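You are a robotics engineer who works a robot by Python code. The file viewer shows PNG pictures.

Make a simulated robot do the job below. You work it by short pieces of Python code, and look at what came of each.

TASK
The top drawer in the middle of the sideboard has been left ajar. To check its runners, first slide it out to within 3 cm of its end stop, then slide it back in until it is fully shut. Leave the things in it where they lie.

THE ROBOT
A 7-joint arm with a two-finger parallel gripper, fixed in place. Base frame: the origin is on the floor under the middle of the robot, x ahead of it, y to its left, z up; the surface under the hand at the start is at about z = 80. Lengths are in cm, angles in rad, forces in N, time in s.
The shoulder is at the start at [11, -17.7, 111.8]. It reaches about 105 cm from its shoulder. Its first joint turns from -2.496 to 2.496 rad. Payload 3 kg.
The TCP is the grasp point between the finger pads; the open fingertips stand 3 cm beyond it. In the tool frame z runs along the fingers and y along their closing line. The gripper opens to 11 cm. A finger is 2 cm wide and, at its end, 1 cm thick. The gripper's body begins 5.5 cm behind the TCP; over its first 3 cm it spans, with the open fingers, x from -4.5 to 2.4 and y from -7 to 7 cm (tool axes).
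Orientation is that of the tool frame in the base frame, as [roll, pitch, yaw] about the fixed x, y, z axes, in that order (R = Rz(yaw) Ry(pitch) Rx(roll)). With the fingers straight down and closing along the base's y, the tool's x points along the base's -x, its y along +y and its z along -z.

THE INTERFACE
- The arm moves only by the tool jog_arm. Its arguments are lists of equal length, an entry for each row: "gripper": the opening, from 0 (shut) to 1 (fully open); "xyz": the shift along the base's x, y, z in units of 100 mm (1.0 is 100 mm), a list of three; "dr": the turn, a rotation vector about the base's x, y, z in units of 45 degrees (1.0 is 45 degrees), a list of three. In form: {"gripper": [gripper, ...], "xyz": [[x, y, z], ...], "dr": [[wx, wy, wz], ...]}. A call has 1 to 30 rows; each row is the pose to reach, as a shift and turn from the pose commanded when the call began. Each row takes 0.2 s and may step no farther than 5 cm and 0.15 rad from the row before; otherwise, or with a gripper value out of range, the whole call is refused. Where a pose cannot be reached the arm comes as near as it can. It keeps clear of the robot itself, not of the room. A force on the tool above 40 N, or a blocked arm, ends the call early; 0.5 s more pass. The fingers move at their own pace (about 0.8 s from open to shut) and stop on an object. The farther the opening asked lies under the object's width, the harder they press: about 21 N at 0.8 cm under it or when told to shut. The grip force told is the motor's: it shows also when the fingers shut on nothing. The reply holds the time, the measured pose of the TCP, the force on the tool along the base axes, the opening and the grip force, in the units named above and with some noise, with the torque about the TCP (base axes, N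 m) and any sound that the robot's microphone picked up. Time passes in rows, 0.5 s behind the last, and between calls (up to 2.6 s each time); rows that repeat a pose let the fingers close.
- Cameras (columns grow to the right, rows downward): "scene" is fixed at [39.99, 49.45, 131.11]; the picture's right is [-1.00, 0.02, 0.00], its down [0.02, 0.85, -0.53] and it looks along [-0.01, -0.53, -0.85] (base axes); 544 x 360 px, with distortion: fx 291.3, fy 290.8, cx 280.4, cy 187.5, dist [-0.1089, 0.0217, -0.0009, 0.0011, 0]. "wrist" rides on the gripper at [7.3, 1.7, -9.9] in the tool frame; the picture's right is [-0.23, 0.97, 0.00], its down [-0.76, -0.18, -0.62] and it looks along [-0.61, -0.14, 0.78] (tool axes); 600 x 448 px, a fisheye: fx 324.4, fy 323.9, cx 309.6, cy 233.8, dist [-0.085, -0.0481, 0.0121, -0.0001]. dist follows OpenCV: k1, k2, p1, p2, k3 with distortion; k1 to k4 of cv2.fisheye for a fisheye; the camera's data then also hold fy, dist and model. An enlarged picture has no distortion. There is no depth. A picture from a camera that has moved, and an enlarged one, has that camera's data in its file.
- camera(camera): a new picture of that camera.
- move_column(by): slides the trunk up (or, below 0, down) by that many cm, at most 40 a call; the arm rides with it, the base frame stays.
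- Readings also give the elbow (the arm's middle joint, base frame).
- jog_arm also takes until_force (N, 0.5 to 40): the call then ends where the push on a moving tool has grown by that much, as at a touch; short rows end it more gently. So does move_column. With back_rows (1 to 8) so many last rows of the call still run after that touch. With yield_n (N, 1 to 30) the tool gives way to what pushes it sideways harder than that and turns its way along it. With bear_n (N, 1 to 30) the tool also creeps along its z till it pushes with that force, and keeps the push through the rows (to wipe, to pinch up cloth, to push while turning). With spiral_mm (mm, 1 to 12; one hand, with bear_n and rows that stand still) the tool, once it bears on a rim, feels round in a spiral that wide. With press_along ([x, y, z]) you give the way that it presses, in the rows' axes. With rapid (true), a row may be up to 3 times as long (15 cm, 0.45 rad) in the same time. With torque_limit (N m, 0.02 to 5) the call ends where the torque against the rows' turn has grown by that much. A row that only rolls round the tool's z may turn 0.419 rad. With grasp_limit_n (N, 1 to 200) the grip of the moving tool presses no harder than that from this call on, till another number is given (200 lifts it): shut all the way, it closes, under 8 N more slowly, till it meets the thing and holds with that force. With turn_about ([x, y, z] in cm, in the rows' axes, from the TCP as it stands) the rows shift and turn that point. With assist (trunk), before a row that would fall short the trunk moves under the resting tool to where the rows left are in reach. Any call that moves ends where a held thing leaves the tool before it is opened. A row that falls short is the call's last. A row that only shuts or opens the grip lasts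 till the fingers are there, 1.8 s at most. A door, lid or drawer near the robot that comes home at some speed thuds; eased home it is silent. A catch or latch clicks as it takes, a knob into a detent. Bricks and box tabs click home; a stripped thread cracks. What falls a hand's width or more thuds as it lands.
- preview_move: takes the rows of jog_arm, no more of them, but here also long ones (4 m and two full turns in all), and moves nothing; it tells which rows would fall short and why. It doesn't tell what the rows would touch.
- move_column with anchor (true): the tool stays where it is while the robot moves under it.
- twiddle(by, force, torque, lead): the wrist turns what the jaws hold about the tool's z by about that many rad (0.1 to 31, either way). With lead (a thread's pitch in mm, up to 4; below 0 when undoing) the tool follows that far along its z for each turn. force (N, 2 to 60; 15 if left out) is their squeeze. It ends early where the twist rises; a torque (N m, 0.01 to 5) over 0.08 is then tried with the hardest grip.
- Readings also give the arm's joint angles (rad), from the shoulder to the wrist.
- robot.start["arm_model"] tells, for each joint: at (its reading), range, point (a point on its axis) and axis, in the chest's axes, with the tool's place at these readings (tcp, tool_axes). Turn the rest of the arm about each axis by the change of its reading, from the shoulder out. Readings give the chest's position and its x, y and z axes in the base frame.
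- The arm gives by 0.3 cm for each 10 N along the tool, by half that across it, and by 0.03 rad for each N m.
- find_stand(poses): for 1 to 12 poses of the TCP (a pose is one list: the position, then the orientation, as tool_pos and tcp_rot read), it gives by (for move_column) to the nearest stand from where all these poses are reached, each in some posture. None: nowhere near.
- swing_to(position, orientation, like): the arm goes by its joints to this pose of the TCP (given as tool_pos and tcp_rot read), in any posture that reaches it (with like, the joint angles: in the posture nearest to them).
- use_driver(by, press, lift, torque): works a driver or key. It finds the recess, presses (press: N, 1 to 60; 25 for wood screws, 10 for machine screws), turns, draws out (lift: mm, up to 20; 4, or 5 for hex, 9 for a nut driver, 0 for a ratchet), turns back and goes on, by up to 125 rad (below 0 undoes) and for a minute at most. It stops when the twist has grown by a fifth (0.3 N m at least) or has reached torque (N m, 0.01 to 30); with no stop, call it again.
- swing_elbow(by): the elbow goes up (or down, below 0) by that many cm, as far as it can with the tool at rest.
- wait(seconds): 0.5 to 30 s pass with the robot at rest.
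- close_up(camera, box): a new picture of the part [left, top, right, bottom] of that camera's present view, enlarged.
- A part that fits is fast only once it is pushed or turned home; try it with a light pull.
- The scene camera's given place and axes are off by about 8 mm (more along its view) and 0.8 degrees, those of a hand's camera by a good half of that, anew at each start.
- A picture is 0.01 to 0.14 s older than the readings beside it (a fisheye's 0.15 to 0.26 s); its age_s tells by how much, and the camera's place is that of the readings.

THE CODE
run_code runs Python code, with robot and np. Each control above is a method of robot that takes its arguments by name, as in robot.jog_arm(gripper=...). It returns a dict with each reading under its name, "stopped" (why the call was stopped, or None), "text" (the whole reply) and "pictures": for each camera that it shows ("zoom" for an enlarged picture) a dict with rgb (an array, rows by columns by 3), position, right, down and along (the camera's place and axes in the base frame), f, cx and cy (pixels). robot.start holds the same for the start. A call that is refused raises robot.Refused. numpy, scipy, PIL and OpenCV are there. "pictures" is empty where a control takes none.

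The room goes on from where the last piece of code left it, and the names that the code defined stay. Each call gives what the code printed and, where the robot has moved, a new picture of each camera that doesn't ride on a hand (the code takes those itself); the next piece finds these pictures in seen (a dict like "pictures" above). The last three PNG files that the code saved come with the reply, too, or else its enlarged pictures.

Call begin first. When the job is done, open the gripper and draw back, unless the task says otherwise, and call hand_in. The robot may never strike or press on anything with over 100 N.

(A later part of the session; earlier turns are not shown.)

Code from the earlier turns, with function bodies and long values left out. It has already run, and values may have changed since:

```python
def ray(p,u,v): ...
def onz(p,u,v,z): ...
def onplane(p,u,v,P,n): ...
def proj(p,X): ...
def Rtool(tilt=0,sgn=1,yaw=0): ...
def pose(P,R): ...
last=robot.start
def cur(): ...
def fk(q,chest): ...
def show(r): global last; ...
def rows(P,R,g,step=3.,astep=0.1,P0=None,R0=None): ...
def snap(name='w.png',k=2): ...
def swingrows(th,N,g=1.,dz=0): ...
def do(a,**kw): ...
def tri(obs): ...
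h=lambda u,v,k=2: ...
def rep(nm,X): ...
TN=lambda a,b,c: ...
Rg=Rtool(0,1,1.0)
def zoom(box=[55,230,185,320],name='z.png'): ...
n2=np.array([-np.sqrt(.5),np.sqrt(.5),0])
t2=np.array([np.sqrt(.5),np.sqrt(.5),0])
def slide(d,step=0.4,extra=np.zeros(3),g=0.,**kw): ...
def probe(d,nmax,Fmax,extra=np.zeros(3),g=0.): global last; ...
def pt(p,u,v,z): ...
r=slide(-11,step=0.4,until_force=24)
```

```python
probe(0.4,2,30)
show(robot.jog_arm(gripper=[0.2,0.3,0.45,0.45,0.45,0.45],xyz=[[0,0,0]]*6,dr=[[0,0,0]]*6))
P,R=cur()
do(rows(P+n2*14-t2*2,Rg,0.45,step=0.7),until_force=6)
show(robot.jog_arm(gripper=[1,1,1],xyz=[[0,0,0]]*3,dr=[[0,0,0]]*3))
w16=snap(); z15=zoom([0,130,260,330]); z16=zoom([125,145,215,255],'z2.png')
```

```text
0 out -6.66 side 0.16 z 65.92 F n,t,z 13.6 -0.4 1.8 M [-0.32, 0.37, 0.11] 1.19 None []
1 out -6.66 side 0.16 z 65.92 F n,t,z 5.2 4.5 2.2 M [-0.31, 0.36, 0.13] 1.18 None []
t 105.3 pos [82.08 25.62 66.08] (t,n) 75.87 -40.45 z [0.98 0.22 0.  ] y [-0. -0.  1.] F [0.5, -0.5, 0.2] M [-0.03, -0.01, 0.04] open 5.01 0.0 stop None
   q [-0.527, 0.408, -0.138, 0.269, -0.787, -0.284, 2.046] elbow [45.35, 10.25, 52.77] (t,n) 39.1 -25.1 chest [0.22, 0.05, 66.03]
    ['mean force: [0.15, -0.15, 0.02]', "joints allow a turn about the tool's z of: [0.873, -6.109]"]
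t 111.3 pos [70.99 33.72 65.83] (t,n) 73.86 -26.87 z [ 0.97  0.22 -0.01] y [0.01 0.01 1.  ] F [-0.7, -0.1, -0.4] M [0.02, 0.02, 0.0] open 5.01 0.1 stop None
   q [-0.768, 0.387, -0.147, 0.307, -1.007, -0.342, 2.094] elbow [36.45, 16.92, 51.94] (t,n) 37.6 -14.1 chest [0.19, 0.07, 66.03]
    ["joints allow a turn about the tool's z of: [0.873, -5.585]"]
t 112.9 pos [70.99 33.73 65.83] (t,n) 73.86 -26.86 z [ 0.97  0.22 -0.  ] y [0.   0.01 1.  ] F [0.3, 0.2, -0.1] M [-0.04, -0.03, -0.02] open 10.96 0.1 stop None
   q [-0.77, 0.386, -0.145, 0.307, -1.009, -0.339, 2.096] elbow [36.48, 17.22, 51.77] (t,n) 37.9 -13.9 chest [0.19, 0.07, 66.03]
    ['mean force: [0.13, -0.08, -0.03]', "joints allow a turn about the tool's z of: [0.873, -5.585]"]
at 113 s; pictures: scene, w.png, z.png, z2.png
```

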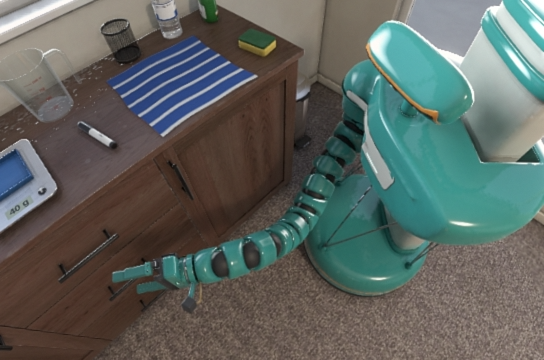

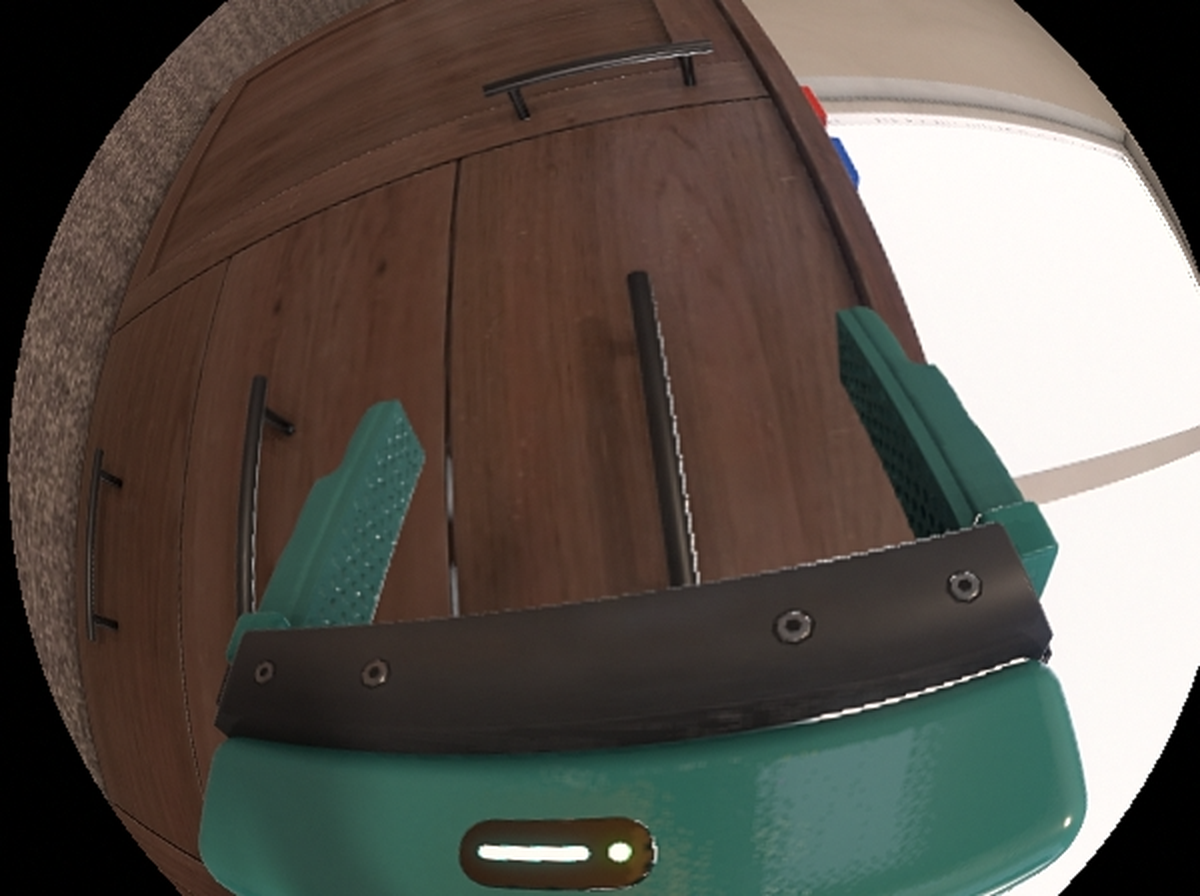

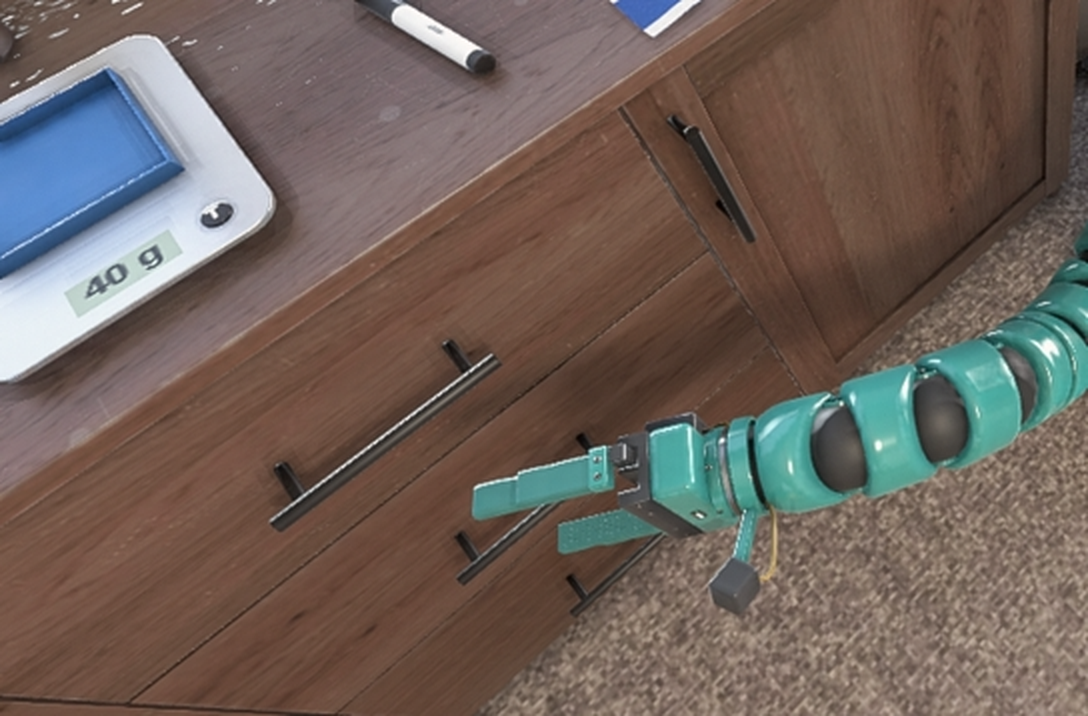

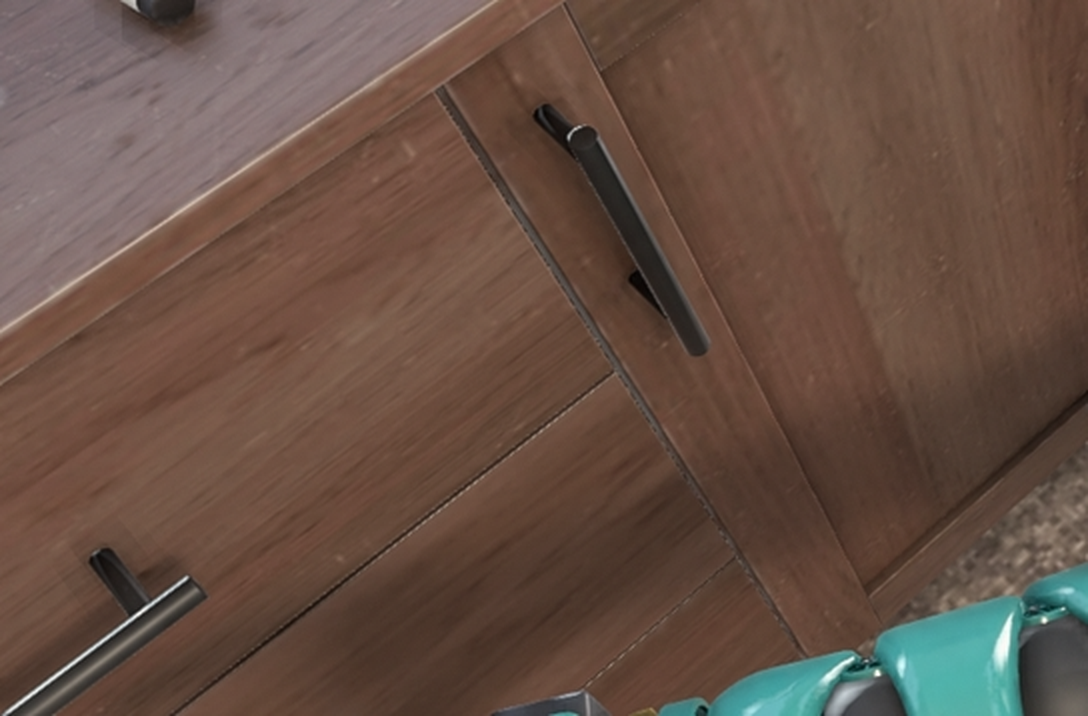

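```python
P,R=cur()
do(rows(P+n2*10-t2*2,Rg,1.,step=1.5))
show(robot.wait(seconds=2))
z17=zoom([0,130,260,330])
```

```text
t 114.7 pos [62.39 39.29 65.88] (t,n) 71.78 -16.84 z [ 0.97  0.22 -0.01] y [0.01 0.   1.  ] F [-0.3, -0.6, 0.4] M [0.0, 0.01, 0.06] open 10.96 0.0 stop None
   q [-0.958, 0.384, -0.14, 0.309, -1.178, -0.372, 2.187] elbow [29.79, 21.12, 51.62] (t,n) 36.0 -6.4 chest [0.17, 0.09, 66.03]
    ["joints allow a turn about the tool's z of: [0.698, -5.585]"]
t 116.7 pos [62.42 39.28 65.89] (t,n) 71.8 -16.86 z [ 0.97  0.22 -0.01] y [0.01 0.   1.  ] F [1.0, 0.1, 0.6] M [0.01, 0.0, 0.0] open 10.96 0.0 stop None
   q [-0.958, 0.384, -0.14, 0.307, -1.178, -0.372, 2.187] elbow [29.79, 21.12, 51.62] (t,n) 36.0 -6.4 chest [0.17, 0.08, 66.03]
    ['mean force: [0.11, 0.08, -0.06]']
at 117 s; pictures: scene, z.png
```

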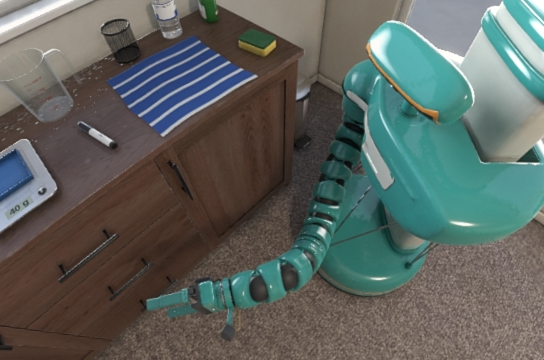

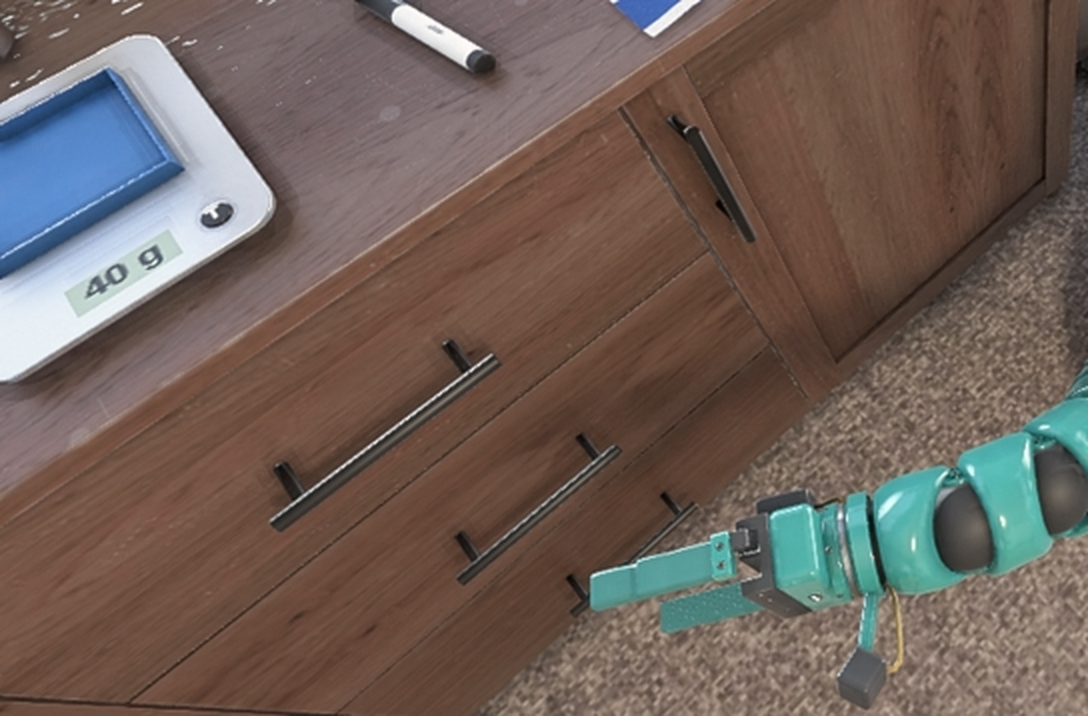

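Request:
hand_in()

```text
Handed in.
```

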